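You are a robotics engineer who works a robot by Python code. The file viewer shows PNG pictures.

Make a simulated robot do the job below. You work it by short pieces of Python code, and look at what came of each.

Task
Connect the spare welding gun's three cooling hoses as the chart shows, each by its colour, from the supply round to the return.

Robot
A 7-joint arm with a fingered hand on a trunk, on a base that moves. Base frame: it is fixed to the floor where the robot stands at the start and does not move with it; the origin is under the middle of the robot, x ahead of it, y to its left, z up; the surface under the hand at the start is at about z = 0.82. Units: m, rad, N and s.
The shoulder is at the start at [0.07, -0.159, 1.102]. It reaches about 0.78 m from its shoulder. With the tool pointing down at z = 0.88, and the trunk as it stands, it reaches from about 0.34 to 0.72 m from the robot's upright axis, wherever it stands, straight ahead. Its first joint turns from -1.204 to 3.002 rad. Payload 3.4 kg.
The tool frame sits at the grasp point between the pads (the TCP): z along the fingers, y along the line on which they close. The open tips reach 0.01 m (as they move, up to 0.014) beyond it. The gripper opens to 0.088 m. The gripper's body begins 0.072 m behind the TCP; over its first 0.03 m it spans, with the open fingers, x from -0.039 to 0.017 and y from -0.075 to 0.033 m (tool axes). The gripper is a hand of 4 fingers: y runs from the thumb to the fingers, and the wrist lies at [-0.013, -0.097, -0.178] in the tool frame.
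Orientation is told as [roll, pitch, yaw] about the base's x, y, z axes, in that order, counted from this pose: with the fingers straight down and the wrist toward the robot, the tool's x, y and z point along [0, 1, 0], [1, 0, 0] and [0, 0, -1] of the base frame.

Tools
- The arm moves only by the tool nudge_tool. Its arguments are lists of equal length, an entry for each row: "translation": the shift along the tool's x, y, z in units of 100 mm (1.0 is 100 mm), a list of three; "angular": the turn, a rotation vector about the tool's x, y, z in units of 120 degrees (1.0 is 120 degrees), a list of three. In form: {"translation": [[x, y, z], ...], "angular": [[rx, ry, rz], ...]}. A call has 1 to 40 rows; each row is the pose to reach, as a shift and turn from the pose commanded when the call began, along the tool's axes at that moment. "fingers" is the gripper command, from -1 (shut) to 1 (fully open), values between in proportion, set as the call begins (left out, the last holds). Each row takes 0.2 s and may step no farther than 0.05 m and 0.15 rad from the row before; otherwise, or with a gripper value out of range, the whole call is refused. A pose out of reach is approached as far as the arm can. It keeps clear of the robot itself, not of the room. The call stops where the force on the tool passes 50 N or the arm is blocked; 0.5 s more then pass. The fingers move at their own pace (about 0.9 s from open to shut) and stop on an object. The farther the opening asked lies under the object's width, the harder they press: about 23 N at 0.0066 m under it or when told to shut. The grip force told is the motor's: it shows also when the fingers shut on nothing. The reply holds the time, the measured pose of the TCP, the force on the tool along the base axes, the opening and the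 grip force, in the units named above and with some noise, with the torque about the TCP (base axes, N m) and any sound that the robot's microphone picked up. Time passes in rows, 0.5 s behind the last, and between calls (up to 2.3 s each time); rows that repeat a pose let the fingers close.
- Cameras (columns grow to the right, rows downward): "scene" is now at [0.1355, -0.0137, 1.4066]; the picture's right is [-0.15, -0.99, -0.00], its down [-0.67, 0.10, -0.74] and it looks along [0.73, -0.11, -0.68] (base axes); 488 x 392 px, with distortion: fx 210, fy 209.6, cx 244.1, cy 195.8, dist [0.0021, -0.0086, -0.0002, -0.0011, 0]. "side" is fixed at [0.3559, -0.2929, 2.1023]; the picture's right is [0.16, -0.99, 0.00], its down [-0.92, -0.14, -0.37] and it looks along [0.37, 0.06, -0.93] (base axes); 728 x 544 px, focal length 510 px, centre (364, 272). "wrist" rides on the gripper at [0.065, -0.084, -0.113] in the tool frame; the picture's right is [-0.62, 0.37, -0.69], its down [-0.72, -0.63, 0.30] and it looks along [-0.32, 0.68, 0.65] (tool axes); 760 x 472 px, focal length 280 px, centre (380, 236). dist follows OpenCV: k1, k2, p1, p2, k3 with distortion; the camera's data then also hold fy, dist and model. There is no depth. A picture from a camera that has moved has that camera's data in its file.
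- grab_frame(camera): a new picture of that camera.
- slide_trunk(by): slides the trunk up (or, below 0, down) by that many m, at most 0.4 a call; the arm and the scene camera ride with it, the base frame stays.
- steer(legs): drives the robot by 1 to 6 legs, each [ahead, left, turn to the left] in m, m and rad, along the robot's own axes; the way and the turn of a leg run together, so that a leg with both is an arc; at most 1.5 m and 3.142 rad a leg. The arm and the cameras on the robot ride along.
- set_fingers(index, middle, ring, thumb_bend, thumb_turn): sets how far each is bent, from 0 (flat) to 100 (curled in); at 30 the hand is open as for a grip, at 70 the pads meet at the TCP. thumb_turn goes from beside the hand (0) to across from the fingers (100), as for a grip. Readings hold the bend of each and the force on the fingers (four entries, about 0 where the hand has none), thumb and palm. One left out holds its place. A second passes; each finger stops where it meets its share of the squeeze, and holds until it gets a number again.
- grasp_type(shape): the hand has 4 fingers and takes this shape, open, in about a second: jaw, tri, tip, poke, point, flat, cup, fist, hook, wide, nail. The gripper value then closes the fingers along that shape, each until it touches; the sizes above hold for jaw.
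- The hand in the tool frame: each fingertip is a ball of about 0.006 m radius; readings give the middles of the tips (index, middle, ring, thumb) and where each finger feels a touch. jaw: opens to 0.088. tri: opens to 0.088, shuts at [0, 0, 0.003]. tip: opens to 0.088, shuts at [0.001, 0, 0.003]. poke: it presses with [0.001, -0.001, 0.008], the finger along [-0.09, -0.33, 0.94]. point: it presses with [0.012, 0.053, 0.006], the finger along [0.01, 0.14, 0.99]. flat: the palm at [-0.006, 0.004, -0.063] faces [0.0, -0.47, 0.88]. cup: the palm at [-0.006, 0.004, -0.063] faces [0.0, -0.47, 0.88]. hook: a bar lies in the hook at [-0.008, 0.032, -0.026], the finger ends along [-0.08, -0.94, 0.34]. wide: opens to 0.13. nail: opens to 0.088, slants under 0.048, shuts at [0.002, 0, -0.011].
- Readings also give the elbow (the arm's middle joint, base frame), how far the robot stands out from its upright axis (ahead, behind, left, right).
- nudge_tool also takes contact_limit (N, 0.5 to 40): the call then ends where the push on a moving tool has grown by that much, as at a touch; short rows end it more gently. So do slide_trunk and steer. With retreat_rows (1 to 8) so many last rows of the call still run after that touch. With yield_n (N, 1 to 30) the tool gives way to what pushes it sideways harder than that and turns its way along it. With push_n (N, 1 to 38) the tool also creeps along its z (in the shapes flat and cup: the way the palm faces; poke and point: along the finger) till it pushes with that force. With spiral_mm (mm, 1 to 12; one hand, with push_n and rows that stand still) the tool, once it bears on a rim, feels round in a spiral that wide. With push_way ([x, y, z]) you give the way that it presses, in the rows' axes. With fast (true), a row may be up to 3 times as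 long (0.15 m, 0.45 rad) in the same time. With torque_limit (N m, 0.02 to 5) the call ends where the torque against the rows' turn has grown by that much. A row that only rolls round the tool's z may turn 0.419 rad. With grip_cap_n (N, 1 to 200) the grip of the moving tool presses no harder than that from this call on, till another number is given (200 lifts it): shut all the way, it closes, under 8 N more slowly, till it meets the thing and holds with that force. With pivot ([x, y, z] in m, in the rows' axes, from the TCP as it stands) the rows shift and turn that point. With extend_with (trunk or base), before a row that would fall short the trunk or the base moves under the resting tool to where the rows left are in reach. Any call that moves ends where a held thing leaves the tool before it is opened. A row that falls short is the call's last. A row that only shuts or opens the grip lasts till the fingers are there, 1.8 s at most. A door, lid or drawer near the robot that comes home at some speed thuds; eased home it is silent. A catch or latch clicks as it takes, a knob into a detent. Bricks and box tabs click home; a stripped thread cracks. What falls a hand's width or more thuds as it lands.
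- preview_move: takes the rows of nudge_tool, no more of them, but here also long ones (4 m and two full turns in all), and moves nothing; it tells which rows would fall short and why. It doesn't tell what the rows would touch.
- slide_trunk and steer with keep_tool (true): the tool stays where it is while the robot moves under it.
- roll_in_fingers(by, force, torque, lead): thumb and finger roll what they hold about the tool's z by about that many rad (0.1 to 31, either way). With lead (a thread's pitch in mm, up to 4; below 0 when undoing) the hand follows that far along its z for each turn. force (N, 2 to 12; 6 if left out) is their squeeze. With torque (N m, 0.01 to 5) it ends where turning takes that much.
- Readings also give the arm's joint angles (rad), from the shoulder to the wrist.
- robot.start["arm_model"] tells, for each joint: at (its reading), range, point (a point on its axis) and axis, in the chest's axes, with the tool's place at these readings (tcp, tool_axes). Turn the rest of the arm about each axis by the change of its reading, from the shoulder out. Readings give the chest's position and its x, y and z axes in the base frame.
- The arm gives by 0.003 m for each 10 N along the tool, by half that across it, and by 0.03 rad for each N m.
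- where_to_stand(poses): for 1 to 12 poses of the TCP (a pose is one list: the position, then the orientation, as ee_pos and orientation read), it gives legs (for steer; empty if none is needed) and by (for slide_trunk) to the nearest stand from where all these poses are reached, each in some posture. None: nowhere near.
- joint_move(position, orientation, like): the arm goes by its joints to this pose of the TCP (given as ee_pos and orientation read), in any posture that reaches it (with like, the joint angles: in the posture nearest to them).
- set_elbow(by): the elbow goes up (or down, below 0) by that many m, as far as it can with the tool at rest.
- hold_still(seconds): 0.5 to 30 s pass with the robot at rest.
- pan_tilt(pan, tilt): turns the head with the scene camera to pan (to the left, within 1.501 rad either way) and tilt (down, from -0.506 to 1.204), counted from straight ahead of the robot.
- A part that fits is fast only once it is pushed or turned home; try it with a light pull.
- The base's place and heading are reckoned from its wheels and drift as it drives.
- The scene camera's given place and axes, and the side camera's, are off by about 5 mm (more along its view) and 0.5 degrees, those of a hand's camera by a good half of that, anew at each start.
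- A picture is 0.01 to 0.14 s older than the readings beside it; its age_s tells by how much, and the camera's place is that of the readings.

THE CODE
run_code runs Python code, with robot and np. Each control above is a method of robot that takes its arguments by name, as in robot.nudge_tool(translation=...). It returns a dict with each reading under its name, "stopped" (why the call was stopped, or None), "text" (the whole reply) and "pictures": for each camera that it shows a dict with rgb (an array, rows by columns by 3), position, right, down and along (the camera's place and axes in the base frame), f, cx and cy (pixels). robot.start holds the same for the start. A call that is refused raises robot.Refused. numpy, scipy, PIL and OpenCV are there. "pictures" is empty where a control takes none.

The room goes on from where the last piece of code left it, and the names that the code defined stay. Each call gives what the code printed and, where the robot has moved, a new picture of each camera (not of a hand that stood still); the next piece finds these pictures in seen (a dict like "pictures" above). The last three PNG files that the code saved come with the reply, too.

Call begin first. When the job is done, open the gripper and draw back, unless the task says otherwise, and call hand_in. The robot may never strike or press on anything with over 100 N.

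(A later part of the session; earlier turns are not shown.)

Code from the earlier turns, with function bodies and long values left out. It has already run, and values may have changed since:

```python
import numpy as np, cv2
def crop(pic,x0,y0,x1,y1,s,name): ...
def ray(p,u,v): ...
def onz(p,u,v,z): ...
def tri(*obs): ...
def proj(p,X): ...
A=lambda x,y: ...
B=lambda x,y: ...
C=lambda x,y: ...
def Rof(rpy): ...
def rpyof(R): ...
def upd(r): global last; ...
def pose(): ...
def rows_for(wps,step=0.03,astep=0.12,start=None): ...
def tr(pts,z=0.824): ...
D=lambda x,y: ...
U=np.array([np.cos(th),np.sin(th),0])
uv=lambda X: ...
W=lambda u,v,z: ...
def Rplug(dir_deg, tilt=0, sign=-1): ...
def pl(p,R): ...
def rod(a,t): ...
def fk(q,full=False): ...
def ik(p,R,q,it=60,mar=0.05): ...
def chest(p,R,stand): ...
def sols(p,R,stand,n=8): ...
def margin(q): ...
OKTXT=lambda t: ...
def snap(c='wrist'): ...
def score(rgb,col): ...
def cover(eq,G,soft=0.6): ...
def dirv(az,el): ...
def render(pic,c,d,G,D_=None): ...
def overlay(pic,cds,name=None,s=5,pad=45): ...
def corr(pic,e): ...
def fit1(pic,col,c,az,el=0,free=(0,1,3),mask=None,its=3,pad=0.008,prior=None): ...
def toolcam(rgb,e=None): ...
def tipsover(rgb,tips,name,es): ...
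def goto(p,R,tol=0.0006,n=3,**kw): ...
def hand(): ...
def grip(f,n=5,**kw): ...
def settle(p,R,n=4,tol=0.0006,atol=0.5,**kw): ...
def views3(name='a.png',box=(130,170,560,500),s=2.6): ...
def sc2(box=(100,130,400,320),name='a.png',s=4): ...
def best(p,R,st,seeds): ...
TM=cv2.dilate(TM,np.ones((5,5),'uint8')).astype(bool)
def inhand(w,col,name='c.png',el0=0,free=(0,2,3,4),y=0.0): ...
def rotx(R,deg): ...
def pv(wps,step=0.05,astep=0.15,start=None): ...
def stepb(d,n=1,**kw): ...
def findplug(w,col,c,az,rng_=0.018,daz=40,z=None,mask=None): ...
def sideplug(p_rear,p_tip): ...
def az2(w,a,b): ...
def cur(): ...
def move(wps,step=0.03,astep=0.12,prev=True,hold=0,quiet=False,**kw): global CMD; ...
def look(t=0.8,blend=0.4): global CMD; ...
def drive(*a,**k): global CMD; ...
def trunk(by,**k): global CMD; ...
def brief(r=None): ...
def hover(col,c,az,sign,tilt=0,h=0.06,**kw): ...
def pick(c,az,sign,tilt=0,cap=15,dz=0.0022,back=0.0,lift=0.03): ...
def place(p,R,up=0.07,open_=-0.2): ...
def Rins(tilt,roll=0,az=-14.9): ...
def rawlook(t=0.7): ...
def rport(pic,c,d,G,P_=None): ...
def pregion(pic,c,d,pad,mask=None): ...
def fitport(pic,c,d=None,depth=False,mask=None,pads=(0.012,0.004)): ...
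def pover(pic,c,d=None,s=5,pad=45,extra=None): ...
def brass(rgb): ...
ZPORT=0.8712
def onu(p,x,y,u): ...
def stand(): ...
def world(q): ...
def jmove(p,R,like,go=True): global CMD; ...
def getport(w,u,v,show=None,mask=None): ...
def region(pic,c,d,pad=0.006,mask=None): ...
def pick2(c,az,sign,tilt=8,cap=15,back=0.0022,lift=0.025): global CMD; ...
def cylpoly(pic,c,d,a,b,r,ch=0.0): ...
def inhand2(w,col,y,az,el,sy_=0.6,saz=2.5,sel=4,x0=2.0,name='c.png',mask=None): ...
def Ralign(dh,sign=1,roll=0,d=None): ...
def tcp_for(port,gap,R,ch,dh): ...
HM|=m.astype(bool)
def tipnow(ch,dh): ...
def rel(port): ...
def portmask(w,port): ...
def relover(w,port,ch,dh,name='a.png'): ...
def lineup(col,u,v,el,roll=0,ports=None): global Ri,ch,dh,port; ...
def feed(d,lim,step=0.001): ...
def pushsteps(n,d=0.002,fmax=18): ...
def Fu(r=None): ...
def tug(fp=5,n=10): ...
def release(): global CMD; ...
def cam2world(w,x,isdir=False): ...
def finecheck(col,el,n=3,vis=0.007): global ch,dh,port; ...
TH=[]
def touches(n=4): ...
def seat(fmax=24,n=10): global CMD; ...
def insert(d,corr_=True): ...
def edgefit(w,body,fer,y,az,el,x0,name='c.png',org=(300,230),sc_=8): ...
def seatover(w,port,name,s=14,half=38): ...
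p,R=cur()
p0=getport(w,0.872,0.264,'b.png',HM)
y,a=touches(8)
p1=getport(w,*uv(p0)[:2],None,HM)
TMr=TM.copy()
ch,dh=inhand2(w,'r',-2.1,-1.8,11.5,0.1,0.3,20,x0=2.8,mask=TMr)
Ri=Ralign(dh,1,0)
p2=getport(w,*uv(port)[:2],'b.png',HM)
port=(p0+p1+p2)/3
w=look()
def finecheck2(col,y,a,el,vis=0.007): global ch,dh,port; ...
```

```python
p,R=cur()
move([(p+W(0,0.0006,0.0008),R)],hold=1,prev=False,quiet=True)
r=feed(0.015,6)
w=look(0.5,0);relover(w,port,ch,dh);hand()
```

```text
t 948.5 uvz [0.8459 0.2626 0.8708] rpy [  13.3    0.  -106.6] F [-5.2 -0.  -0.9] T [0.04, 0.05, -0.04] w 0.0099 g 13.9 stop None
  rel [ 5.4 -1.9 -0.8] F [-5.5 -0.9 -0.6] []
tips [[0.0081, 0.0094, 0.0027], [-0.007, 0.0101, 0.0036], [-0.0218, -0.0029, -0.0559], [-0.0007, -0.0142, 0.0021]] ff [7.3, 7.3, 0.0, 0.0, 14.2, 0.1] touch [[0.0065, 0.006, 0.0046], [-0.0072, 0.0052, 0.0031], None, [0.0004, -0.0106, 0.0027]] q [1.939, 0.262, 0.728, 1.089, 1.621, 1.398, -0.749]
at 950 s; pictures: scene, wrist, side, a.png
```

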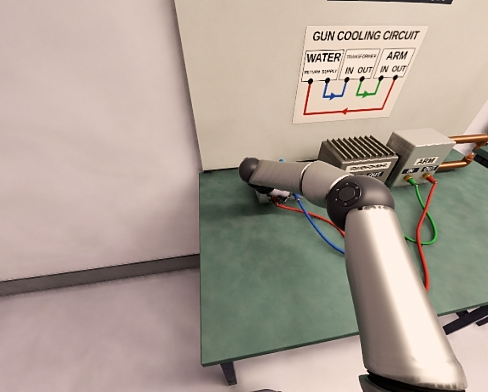

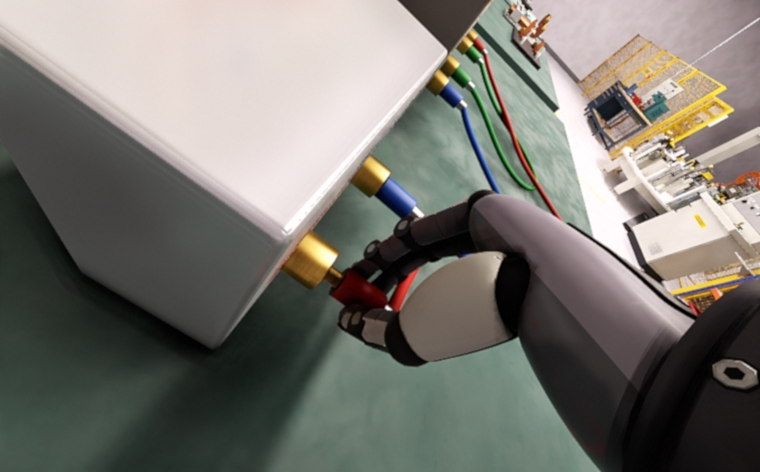

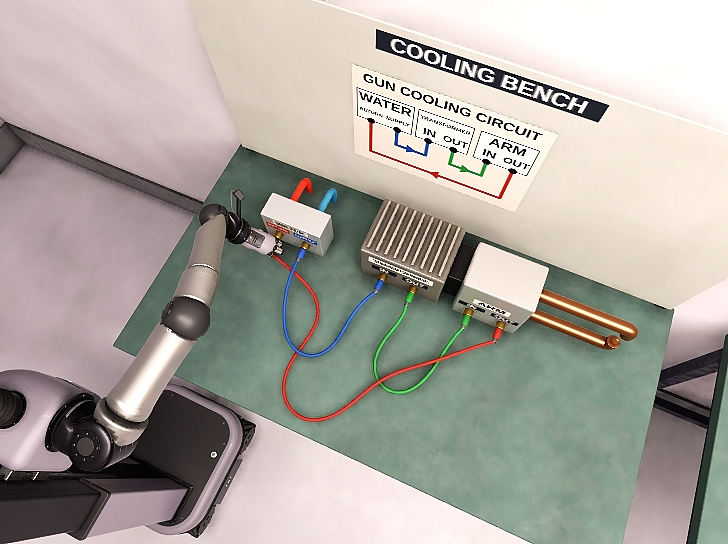

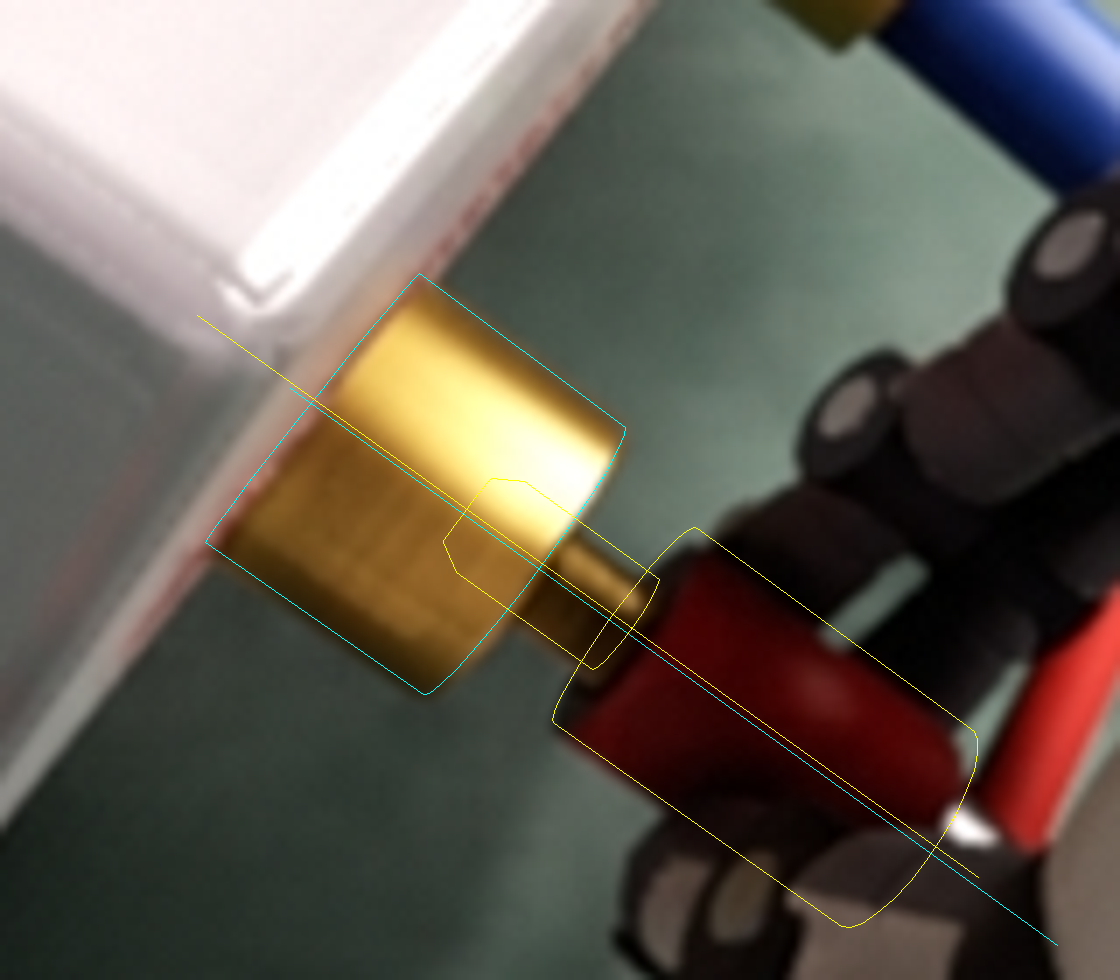

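```python
ok=seat(fmax=22,n=11);print(ok)
w=look(0.5,0);relover(w,port,ch,dh)
```

```text
0 rel [ 7.7 -1.1  0.9] F [-6.3 -0.4 -1. ] T [0.0, 0.03, 0.02] w 0.0093 g 13.5 None None
1 rel [10.1  0.2 -0. ] F [-6.2 -0.9  0.2] T [-0.01, 0.01, 0.01] w 0.0076 g 22.4 None None
2 rel [11.8 -0.2  1.1] F [-7.8  0.5  0.3] T [-0.01, -0.01, 0.09] w 0.0082 g 22.5 None None
3 rel [12.  -0.2  0.8] F [-9.7  0.4  1.7] T [-0.01, -0.02, 0.06] w 0.0082 g 21.6 None None
4 rel [11.7 -2.2 -0.4] F [-14.1  -1.    0.8] T [0.0, 0.01, -0.12] w 0.007 g 21.7 None None
5 rel [16.7 -1.3  1. ] F [-11.3  -0.9   1.8] T [-0.02, -0.02, 0.06] w 0.0071 g 21.6 None snap
tips [[0.004, 0.0091, 0.0032], [-0.0058, 0.0092, 0.0049], [-0.0218, -0.0029, -0.0559], [-0.0027, -0.0141, 0.002]] ff [13.3, 11.4, 0.0, 0.1, 22.9, 0.1] touch [[0.0046, 0.0061, 0.0038], [-0.0052, 0.006, 0.0026], None, [-0.0026, -0.0106, 0.0017]] q [1.899, 0.229, 0.737, 0.984, 1.628, 1.398, -0.803]
True
at 955 s; pictures: scene, wrist, side, a.png
```

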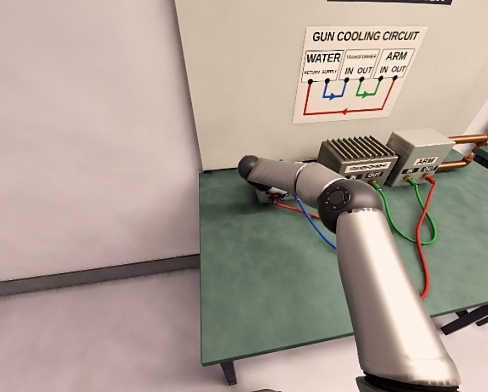

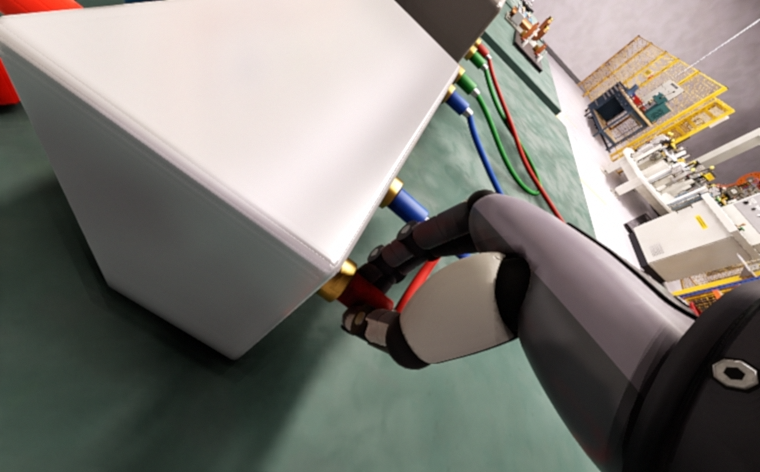

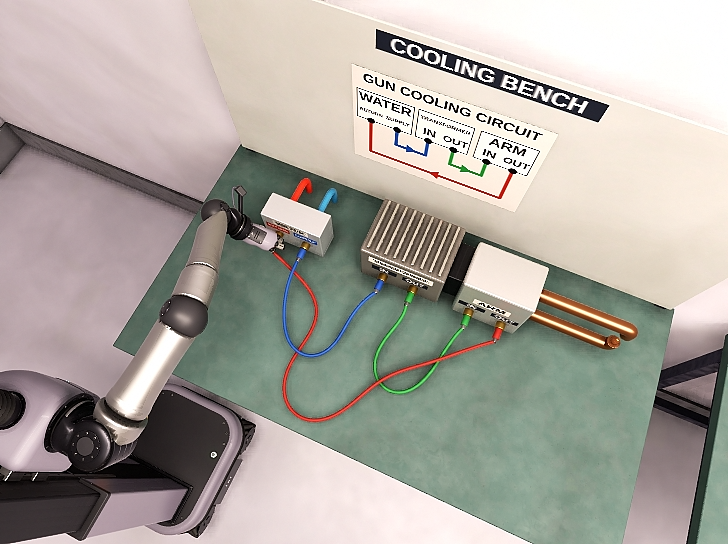

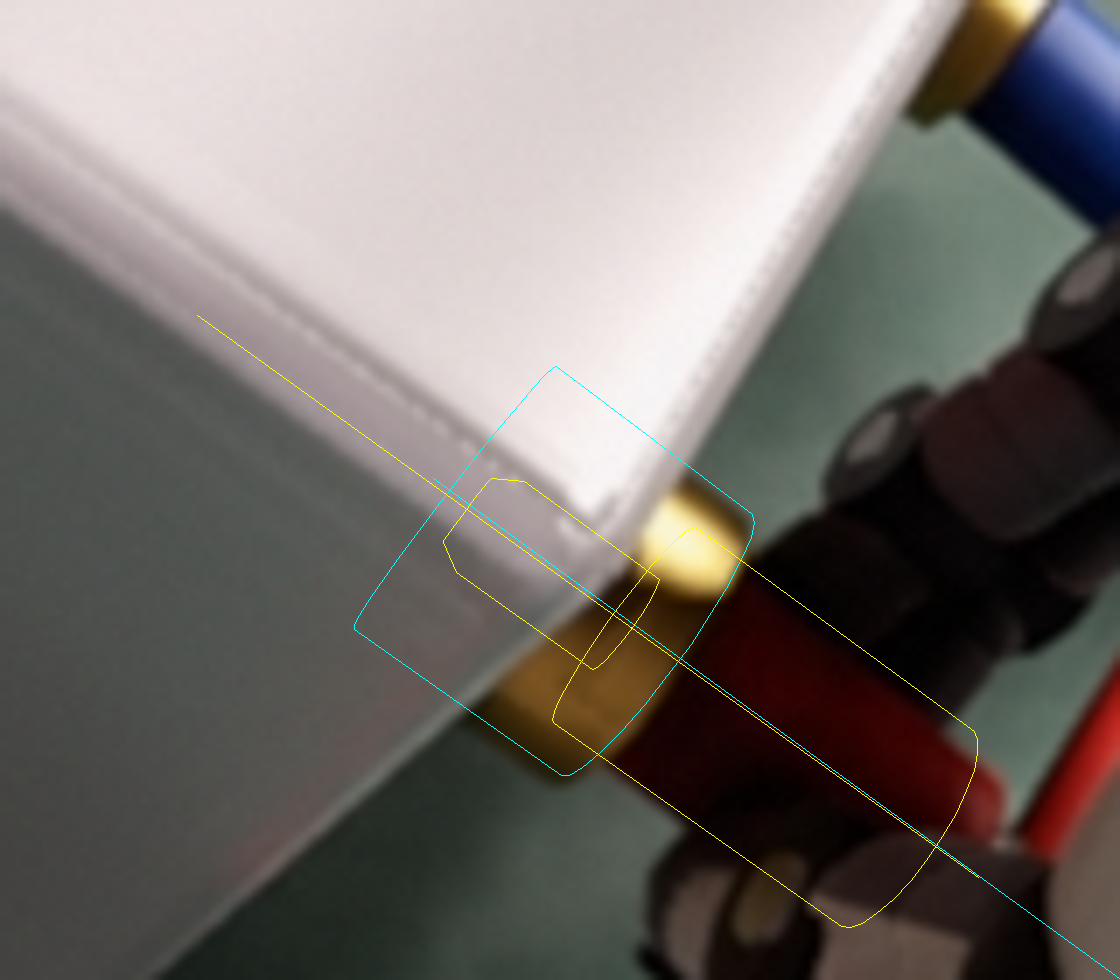

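```python
ok=tug(fp=5,n=14);print(ok)
if ok:
    release();w=look();crop(w,130,100,430,340,4,'a.png')
    pa=getport(w,*uv(port)[:2]);seatover(w,pa,'b.png',s=10,half=52)
```

```text
pull 0 [16.6 -1.1  0.9] [-8.9  0.2  2.7] None None
 pull 1 [16.2 -1.1  0.9] [-6.4  1.5  3.2] None None
 pull 2 [14.6 -0.1  0.9] [-3.6  0.7  1.6] None None
 pull 3 [14.2 -0.1  0.6] [-1.6  0.9  2.8] None None
 pull 4 [14.1  0.2  0.6] [1.9 1.5 2.1] None None
 pull 5 [13.  -1.2  0.2] [4.9 2.4 1.9] None None
 pull 6 [13.  -0.8  0.2] [6.9 1.7 2.7] None None
 rest [2.  0.8 2.4]
True
t 963.4 uvz [0.8518 0.2645 0.871 ] rpy [  13.5    0.2 -106.3] F [-0.1  0.   0.4] T [0.01, -0.01, -0.02] w 0.0295 g 0.1 stop None
t 966.5 uvz [0.8028 0.2631 0.911 ] rpy [  13.5    0.2 -106.3] F [ 0.4 -0.3  0. ] T [0.01, 0.01, 0.03] w 0.0295 g 0.0 stop None
port [0.8697 0.2654 0.8712] 0.157
at 967 s; pictures: scene, wrist, side, a.png, b.png
```

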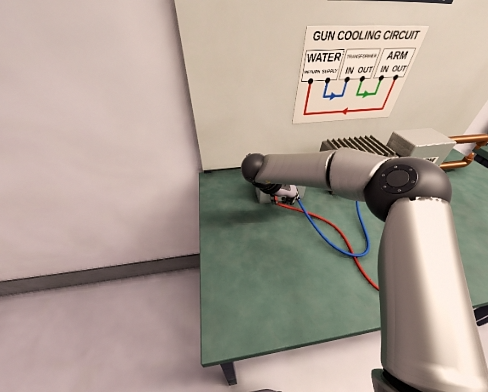

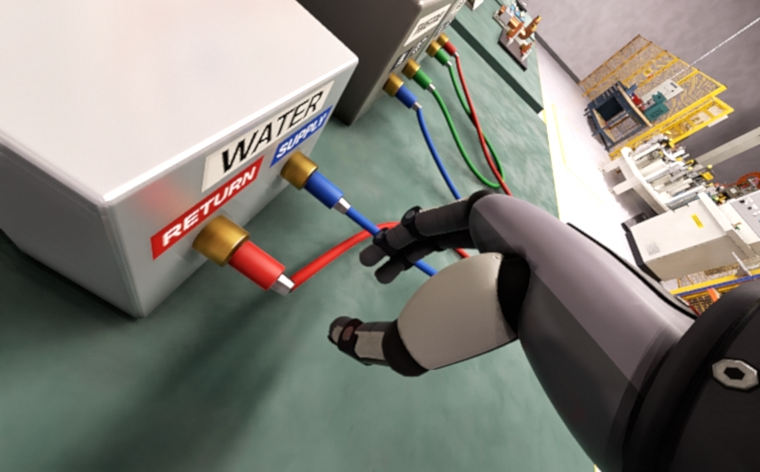

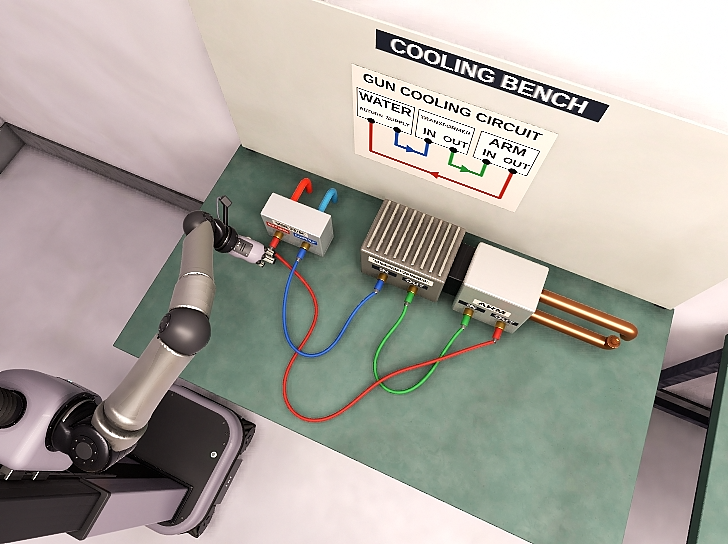

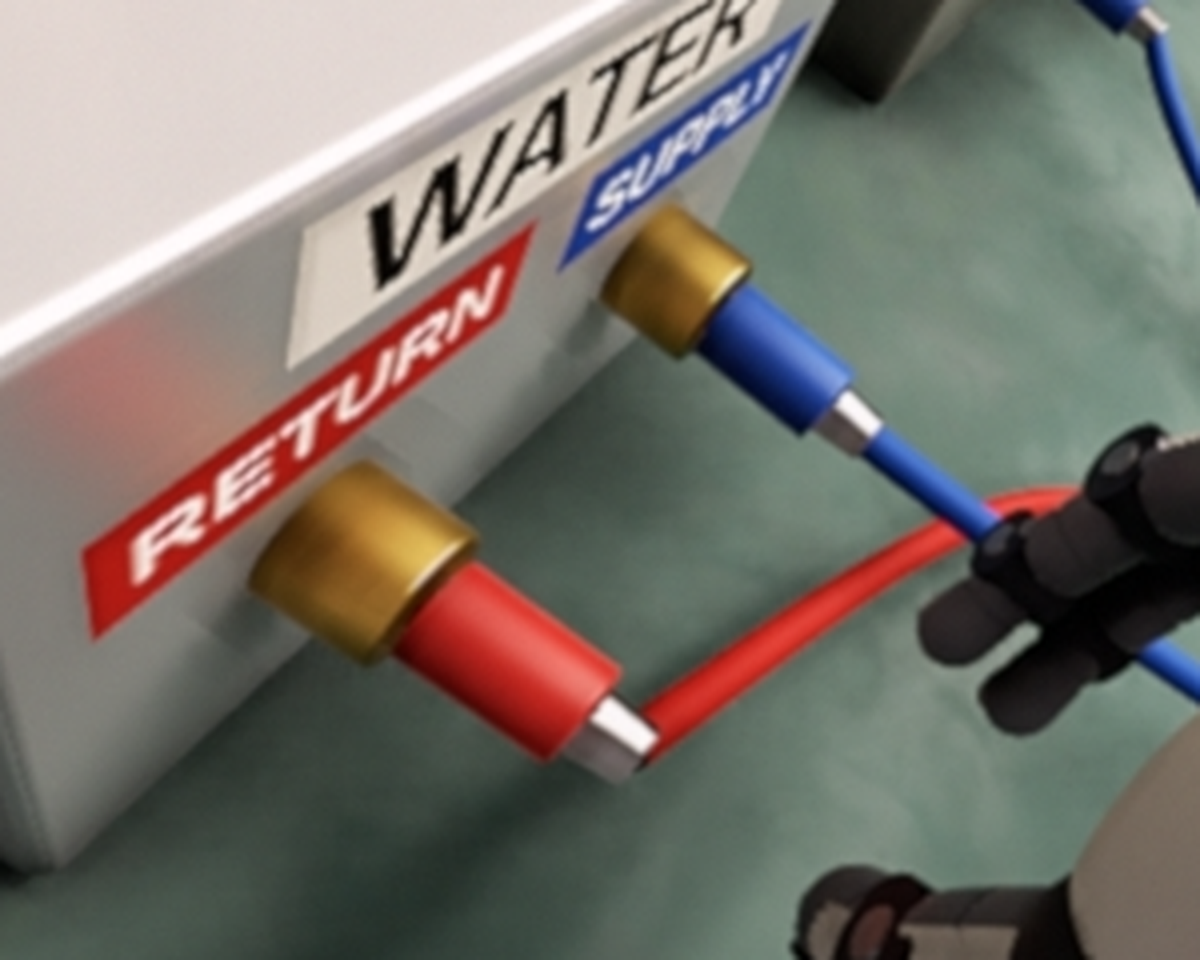

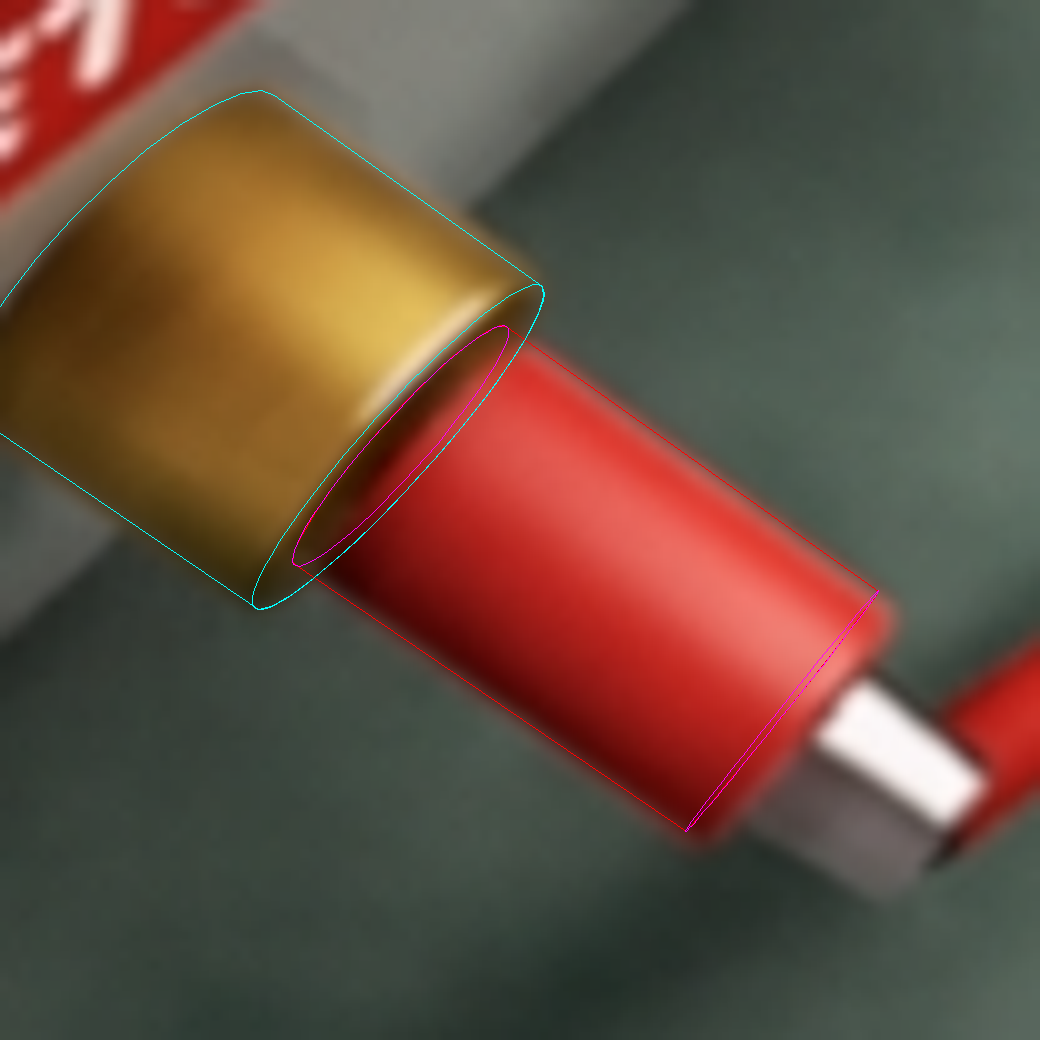

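```python
ps=getport(w,0.8705,0.185);seatover(w,ps,'c.png',s=12,half=42)
R=Ri
pg=tcp_for(port,-0.0095,Ri,ch,dh)+[0,0,0.0003];print(uv(pg))
move([(pg-0.012*U+[0,0,0.016],R),(pg,R)],step=0.005,contact_limit=4,hold=2)
CMD=None
grip(-1,5,grip_cap_n=14);hand();print(rel(port))
ok=seat(fmax=16,n=8)
for i in range(10):
    r=stepb(-0.002*U,2);f=Fu(r)
    if f[0]>-4: break
print(i,f,r.get('heard'))
release()
w=look();pa=getport(w,*uv(port)[:2]);seatover(w,pa,'b.png',s=10,half=52)
```

```text
port [0.8705 0.1846 0.8712] 0.172
[0.85   0.2644 0.8718]
t 970.5 uvz [0.8506 0.2642 0.8696] rpy [  13.5    0.2 -106.3] F [-0.  -0.3  0.3] T [-0.01, 0.02, 0.03] w 0.0295 g 0.1 stop None
t 972.8 uvz [0.8506 0.2643 0.8695] rpy [  13.5    0.1 -106.4] F [0.  0.2 0. ] T [0.01, -0.01, 0.0] w 0.0098 g 14.2 stop None
tips [[0.0081, 0.009, 0.0035], [-0.0073, 0.0091, 0.0033], [-0.0211, -0.0049, -0.0537], [-0.0004, -0.0133, 0.0028]] ff [7.3, 5.9, 0.1, 0.1, 14.1, 0.0] touch [[0.0079, 0.0066, 0.0037], [-0.0062, 0.0056, 0.0033], None, [0.0007, -0.0106, 0.0015]] q [1.936, 0.26, 0.731, 1.082, 1.616, 1.393, -0.754]
[10.1 -0.2 -2. ]
0 rel [ 9.2 -0.8 -0.5] F [-3.3 -0.4 -0.1] T [-0.02, 0.0, 0.0] w 0.0097 g 14.6 None None
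1 rel [10.3 -0.1 -0.7] F [-6.2 -1.9 -0.4] T [0.0, -0.02, -0.01] w 0.0086 g 22.2 None None
2 rel [11.3 -1.3 -0.7] F [-8.2 -0.9  0.5] T [-0.01, 0.01, -0.04] w 0.0086 g 21.9 None None
3 rel [11.7 -1.2 -0.4] F [-11.1  -2.5   0.1] T [0.02, 0.0, -0.08] w 0.0086 g 22.1 None None
4 rel [14. -1.  1.] F [-13.2  -2.5  -0.2] T [-0.02, 0.0, -0.04] w 0.0085 g 21.9 None None
5 rel [14.  -1.1 -0.4] F [-16.1  -0.9  -0.1] T [0.01, 0.0, -0.03] w 0.0082 g 22.3 None None
tips [[0.0038, 0.0088, 0.0023], [-0.006, 0.0082, 0.0032], [-0.0209, -0.0032, -0.0545], [-0.0028, -0.0127, 0.0015]] ff [12.3, 13.2, 0.0, 0.0, 22.8, 0.0] touch [[0.0042, 0.0069, 0.0021], [-0.0049, 0.0077, 0.0022], None, [-0.0027, -0.0102, 0.0024]] q [1.901, 0.234, 0.738, 0.997, 1.627, 1.4, -0.801]
4 [-2.0489 -0.8556 -0.6   ] None
t 981.7 uvz [0.8522 0.264  0.8719] rpy [  13.5    0.4 -106.3] F [-0.5 -0.2  0.1] T [0.02, -0.02, 0.0] w 0.0324 g 0.2 stop None
t 984.8 uvz [0.8018 0.2645 0.913 ] rpy [  13.6    0.4 -106.3] F [-0.1  0.1  0.7] T [0.02, 0.0, 0.02] w 0.0324 g 0.1 stop None
port [0.8693 0.2674 0.8712] 0.174
at 986 s; pictures: scene, wrist, side, c.png, b.png
```

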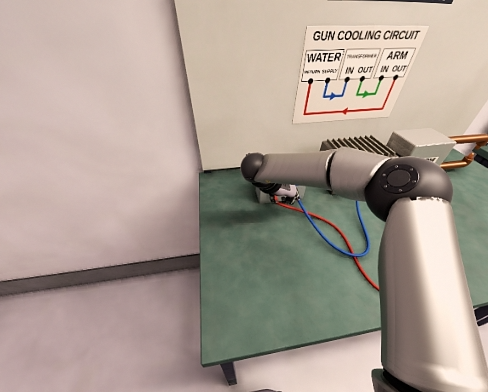

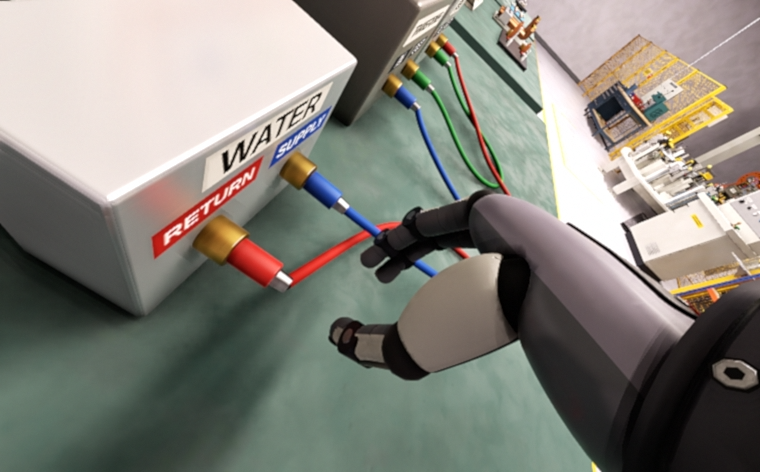

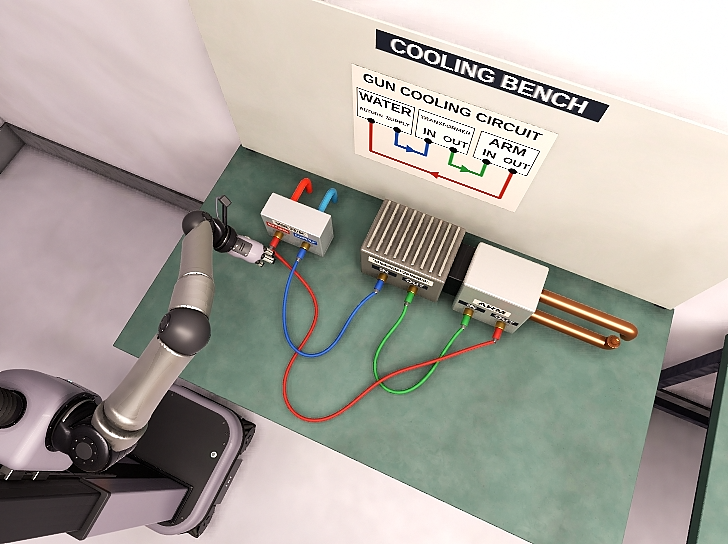

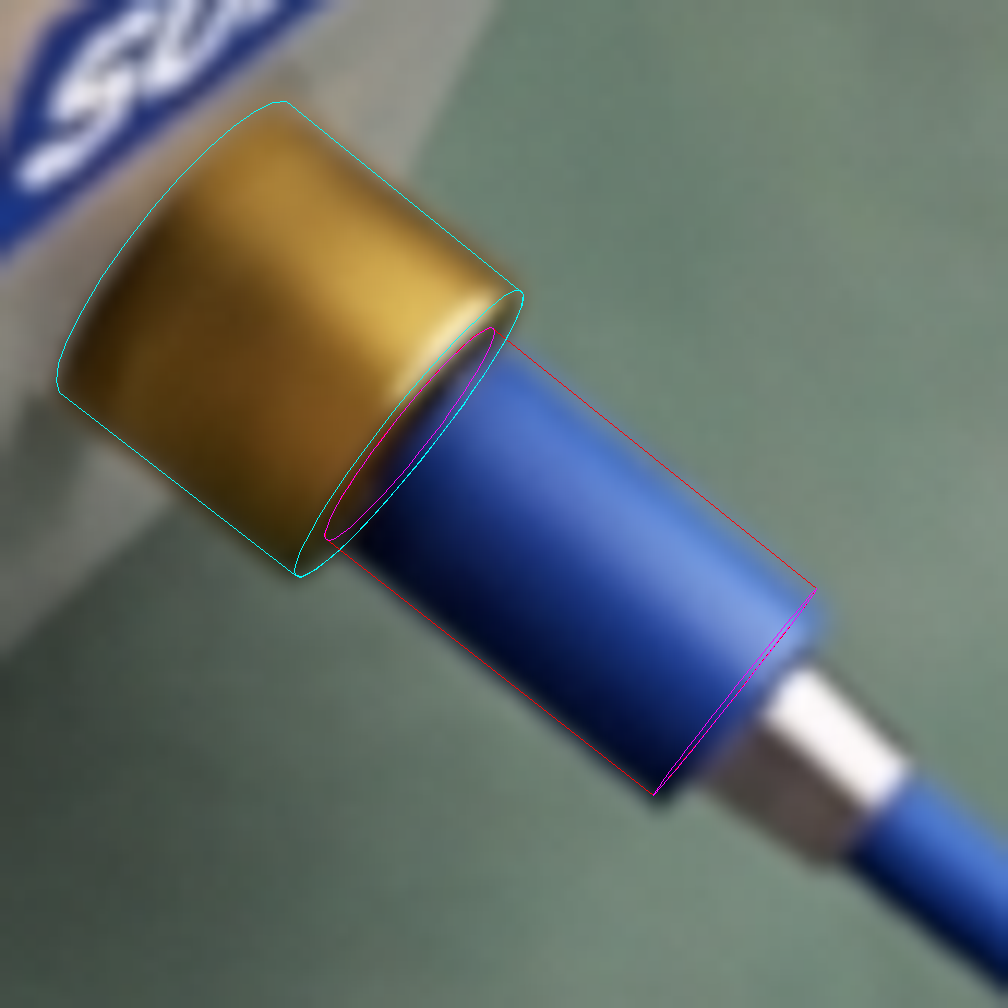

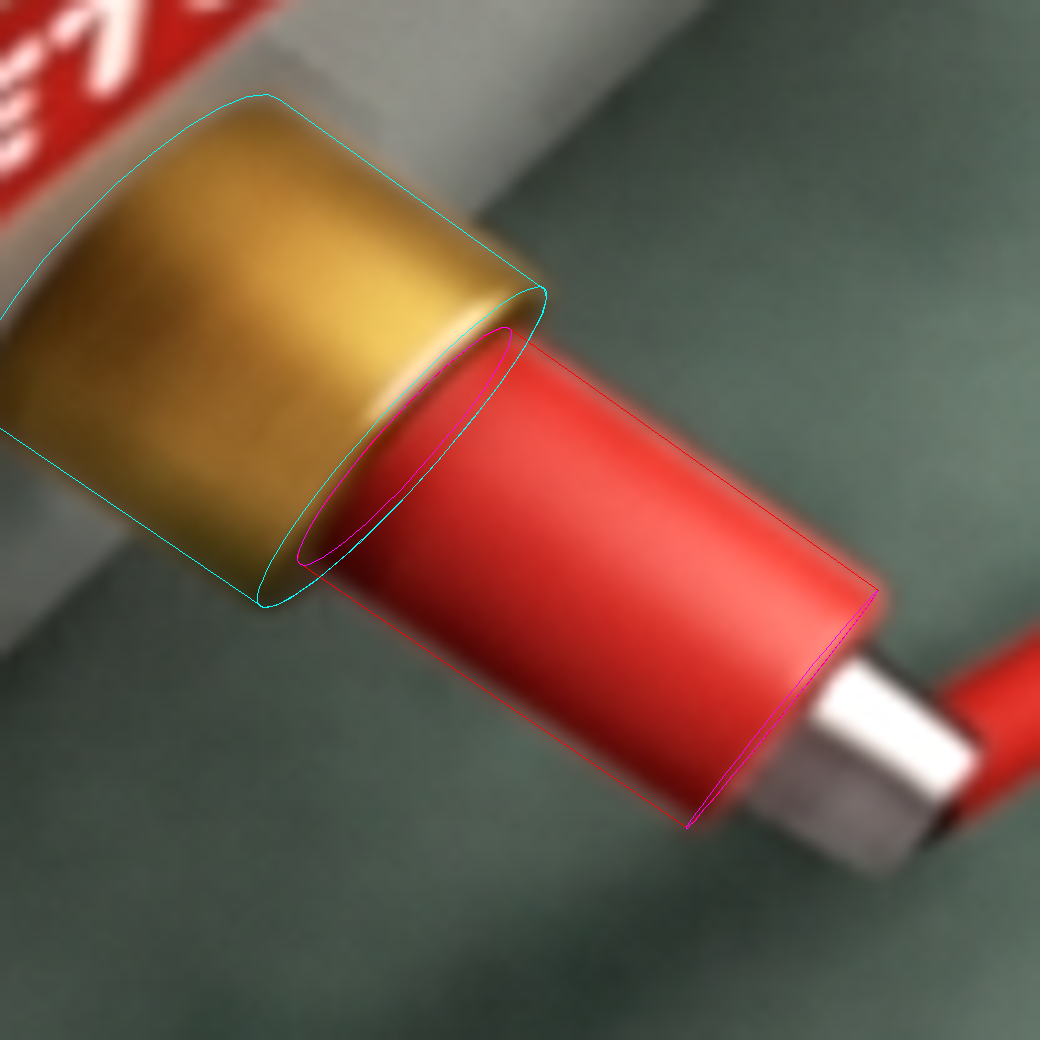

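```python
port=(ps+getport(w,0.8705,0.185))/2
R=Ri
move([(W(0.80,0.184,0.915),R)],step=0.015,contact_limit=4,hold=1)
w=look();port=getport(w,*uv(port)[:2])
pg=tcp_for(port,-0.0095,Ri,ch,dh)+[0,0,0.0003];print(uv(pg))
move([(pg-0.012*U+[0,0,0.016],R),(pg,R)],step=0.005,contact_limit=4,hold=2)
w=look(0.5,0);relover(w,port,ch,dh);print(rel(port))
```

```text
port [0.8698 0.1869 0.8712] 0.179
t 989.3 uvz [0.7987 0.1857 0.9148] rpy [  13.4   -0.1 -106.2] F [-0.7  1.2  0.4] T [0.0, 0.03, 0.03] w 0.0324 g 0.1 stop None
port [0.8705 0.187  0.8712] 0.174
[0.8505 0.1851 0.8718]
t 993.5 uvz [0.8514 0.1856 0.8712] rpy [  13.4   -0.1 -106.3] F [0.4 0.3 0.1] T [-0.02, 0.02, 0.0] w 0.0324 g 0.1 stop None
[10.3  0.4 -0.3]
at 994 s; pictures: scene, wrist, side, a.png
```

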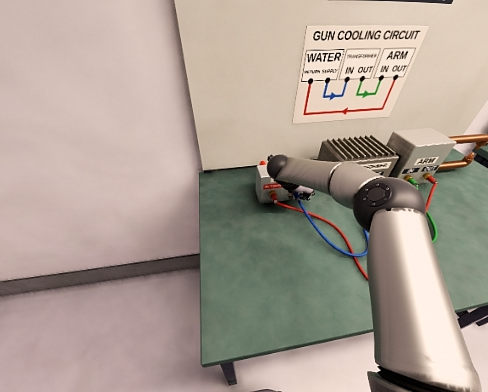

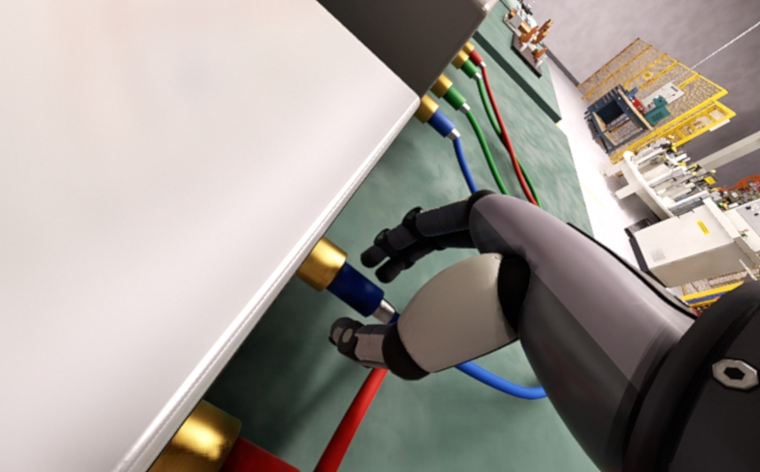

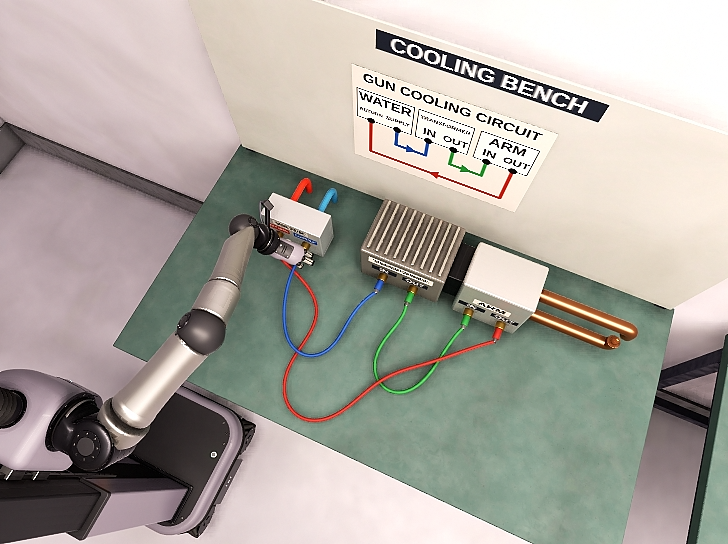

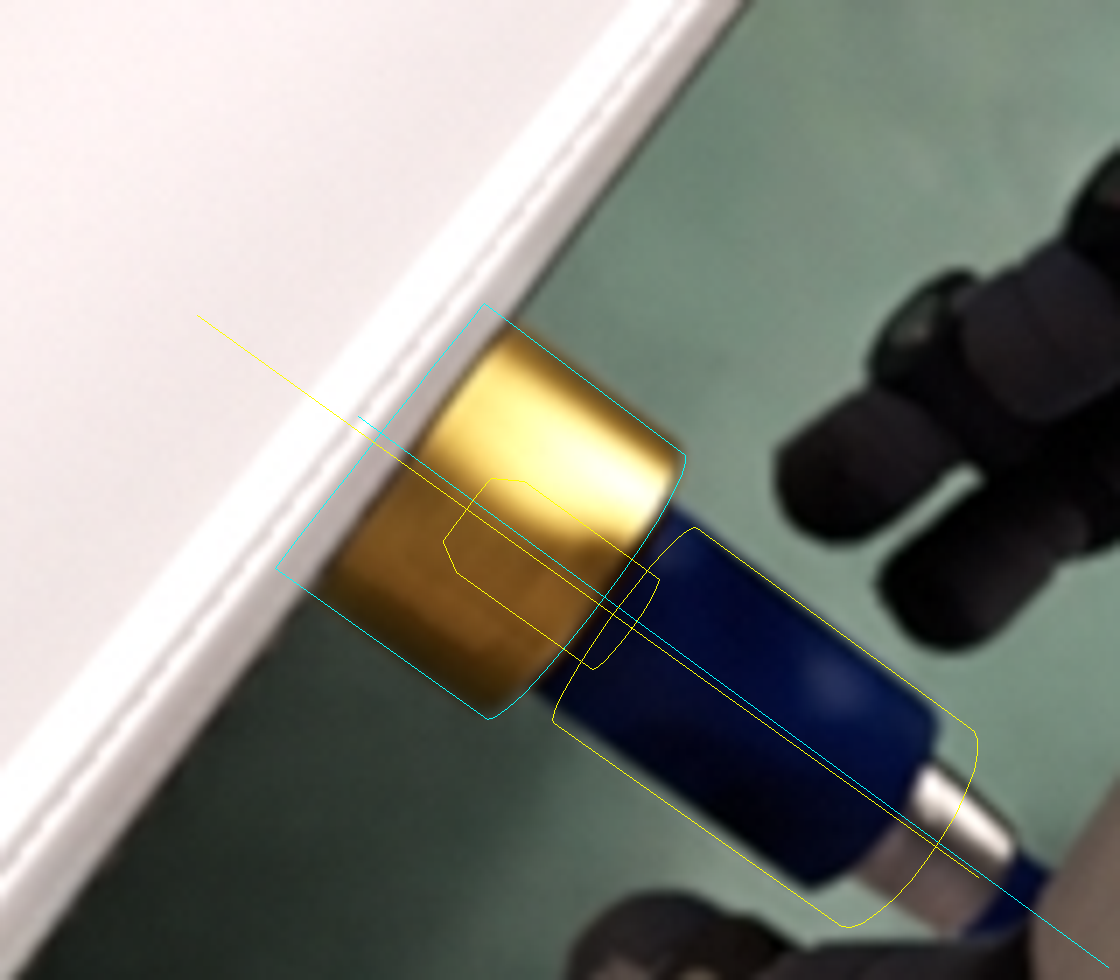

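```python
CMD=None
grip(-1,5,grip_cap_n=14);hand();print(rel(port))
ok=seat(fmax=15,n=8)
for i in range(10):
    r=stepb(-0.002*U,2);f=Fu(r)
    if f[0]>-4: break
print(i,f,r.get('heard'))
release()
w=look();pa=getport(w,*uv(port)[:2]);seatover(w,pa,'a.png',s=10,half=52)
print(pv([(W(0.80,0.10,0.915),Ri),(W(0.80,0.02,0.915),Ri)],start=cur()))
move([(W(0.80,0.02,0.915),Ri)],step=0.015,contact_limit=4,hold=1)
w=look();p3=getport(w,0.8705,-0.039);seatover(w,p3,'b.png',s=12,half=42)
p4=getport(w,0.8705,-0.124);seatover(w,p4,'c.png',s=14,half=36)
```

```text
t 996.2 uvz [0.8511 0.1851 0.8711] rpy [  13.5   -0.1 -106.3] F [-0.2 -0.7  0.1] T [-0.02, -0.02, -0.06] w 0.0098 g 14.1 stop None
tips [[0.0083, 0.0096, 0.0046], [-0.0076, 0.0099, 0.0028], [-0.0217, -0.006, -0.052], [0.0007, -0.0144, 0.0024]] ff [8.8, 5.7, 0.0, 0.1, 12.8, 0.1] touch [[0.0075, 0.0059, 0.0041], [-0.008, 0.0055, 0.0017], None, [0.0003, -0.01, 0.0024]] q [1.955, 0.408, 0.679, 1.094, 1.567, 1.314, -0.855]
[10.2 -0.1 -0.4]
0 rel [ 9.9 -1.5 -0.1] F [-3.3 -1.7  0.2] T [0.0, -0.01, -0.02] w 0.0104 g 14.1 None None
1 rel [12.6  0.2  0.4] F [-2.2 -1.6  0.4] T [0.0, -0.07, 0.03] w 0.0102 g 21.9 None None
2 rel [12.7  0.1  0.4] F [-5.  -1.   0.1] T [-0.02, -0.06, 0.02] w 0.0099 g 21.9 None None
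3 rel [14.6 -0.2  0.5] F [-7.7 -0.3  0.4] T [0.03, -0.04, 0.01] w 0.0097 g 22.3 None None
4 rel [13.4 -2.4 -0.1] F [-11.3  -2.    0.1] T [0.1, 0.01, -0.22] w 0.0068 g 21.8 None None
5 rel [15.9 -0.8  0.4] F [-15.6  -1.4  -0.1] T [0.01, 0.01, -0.08] w 0.0079 g 22.3 None None
tips [[0.0092, 0.0092, 0.0042], [-0.01, 0.0086, 0.0026], [-0.0212, -0.0035, -0.0551], [-0.0046, -0.0124, 0.0026]] ff [16.4, 9.7, 0.0, 0.1, 22.4, 0.0] touch [[0.0088, 0.0062, 0.0045], [-0.0099, 0.0059, 0.0022], None, [-0.0041, -0.0103, 0.0017]] q [1.918, 0.379, 0.691, 1.005, 1.585, 1.321, -0.901]
2 [-3.0161 -2.6652  0.    ] None
t 1005.4 uvz [0.8565 0.1841 0.8707] rpy [  13.4   -0.1 -106.4] F [-0.6 -0.7  0.4] T [0.02, -0.01, -0.01] w 0.0318 g 0.1 stop None
t 1008.5 uvz [0.8061 0.1831 0.9112] rpy [  13.3   -0.2 -106.2] F [-0.1  0.3 -1.1] T [0.01, -0.02, -0.01] w 0.0318 g 0.0 stop None
port [0.8717 0.1867 0.8712] 0.185
4 every row is in reach
True
t 1016.4 uvz [0.7998 0.0212 0.9151] rpy [  13.5    0.5 -106.3] F [ 0.2  0.4 -0.3] T [-0.01, -0.01, 0.03] w 0.0318 g 0.0 stop None
port [ 0.8727 -0.0384  0.8712] 0.192
port [ 0.8731 -0.1236  0.8712] 0.178
at 1017 s; pictures: scene, wrist, side, a.png, b.png, c.png
```

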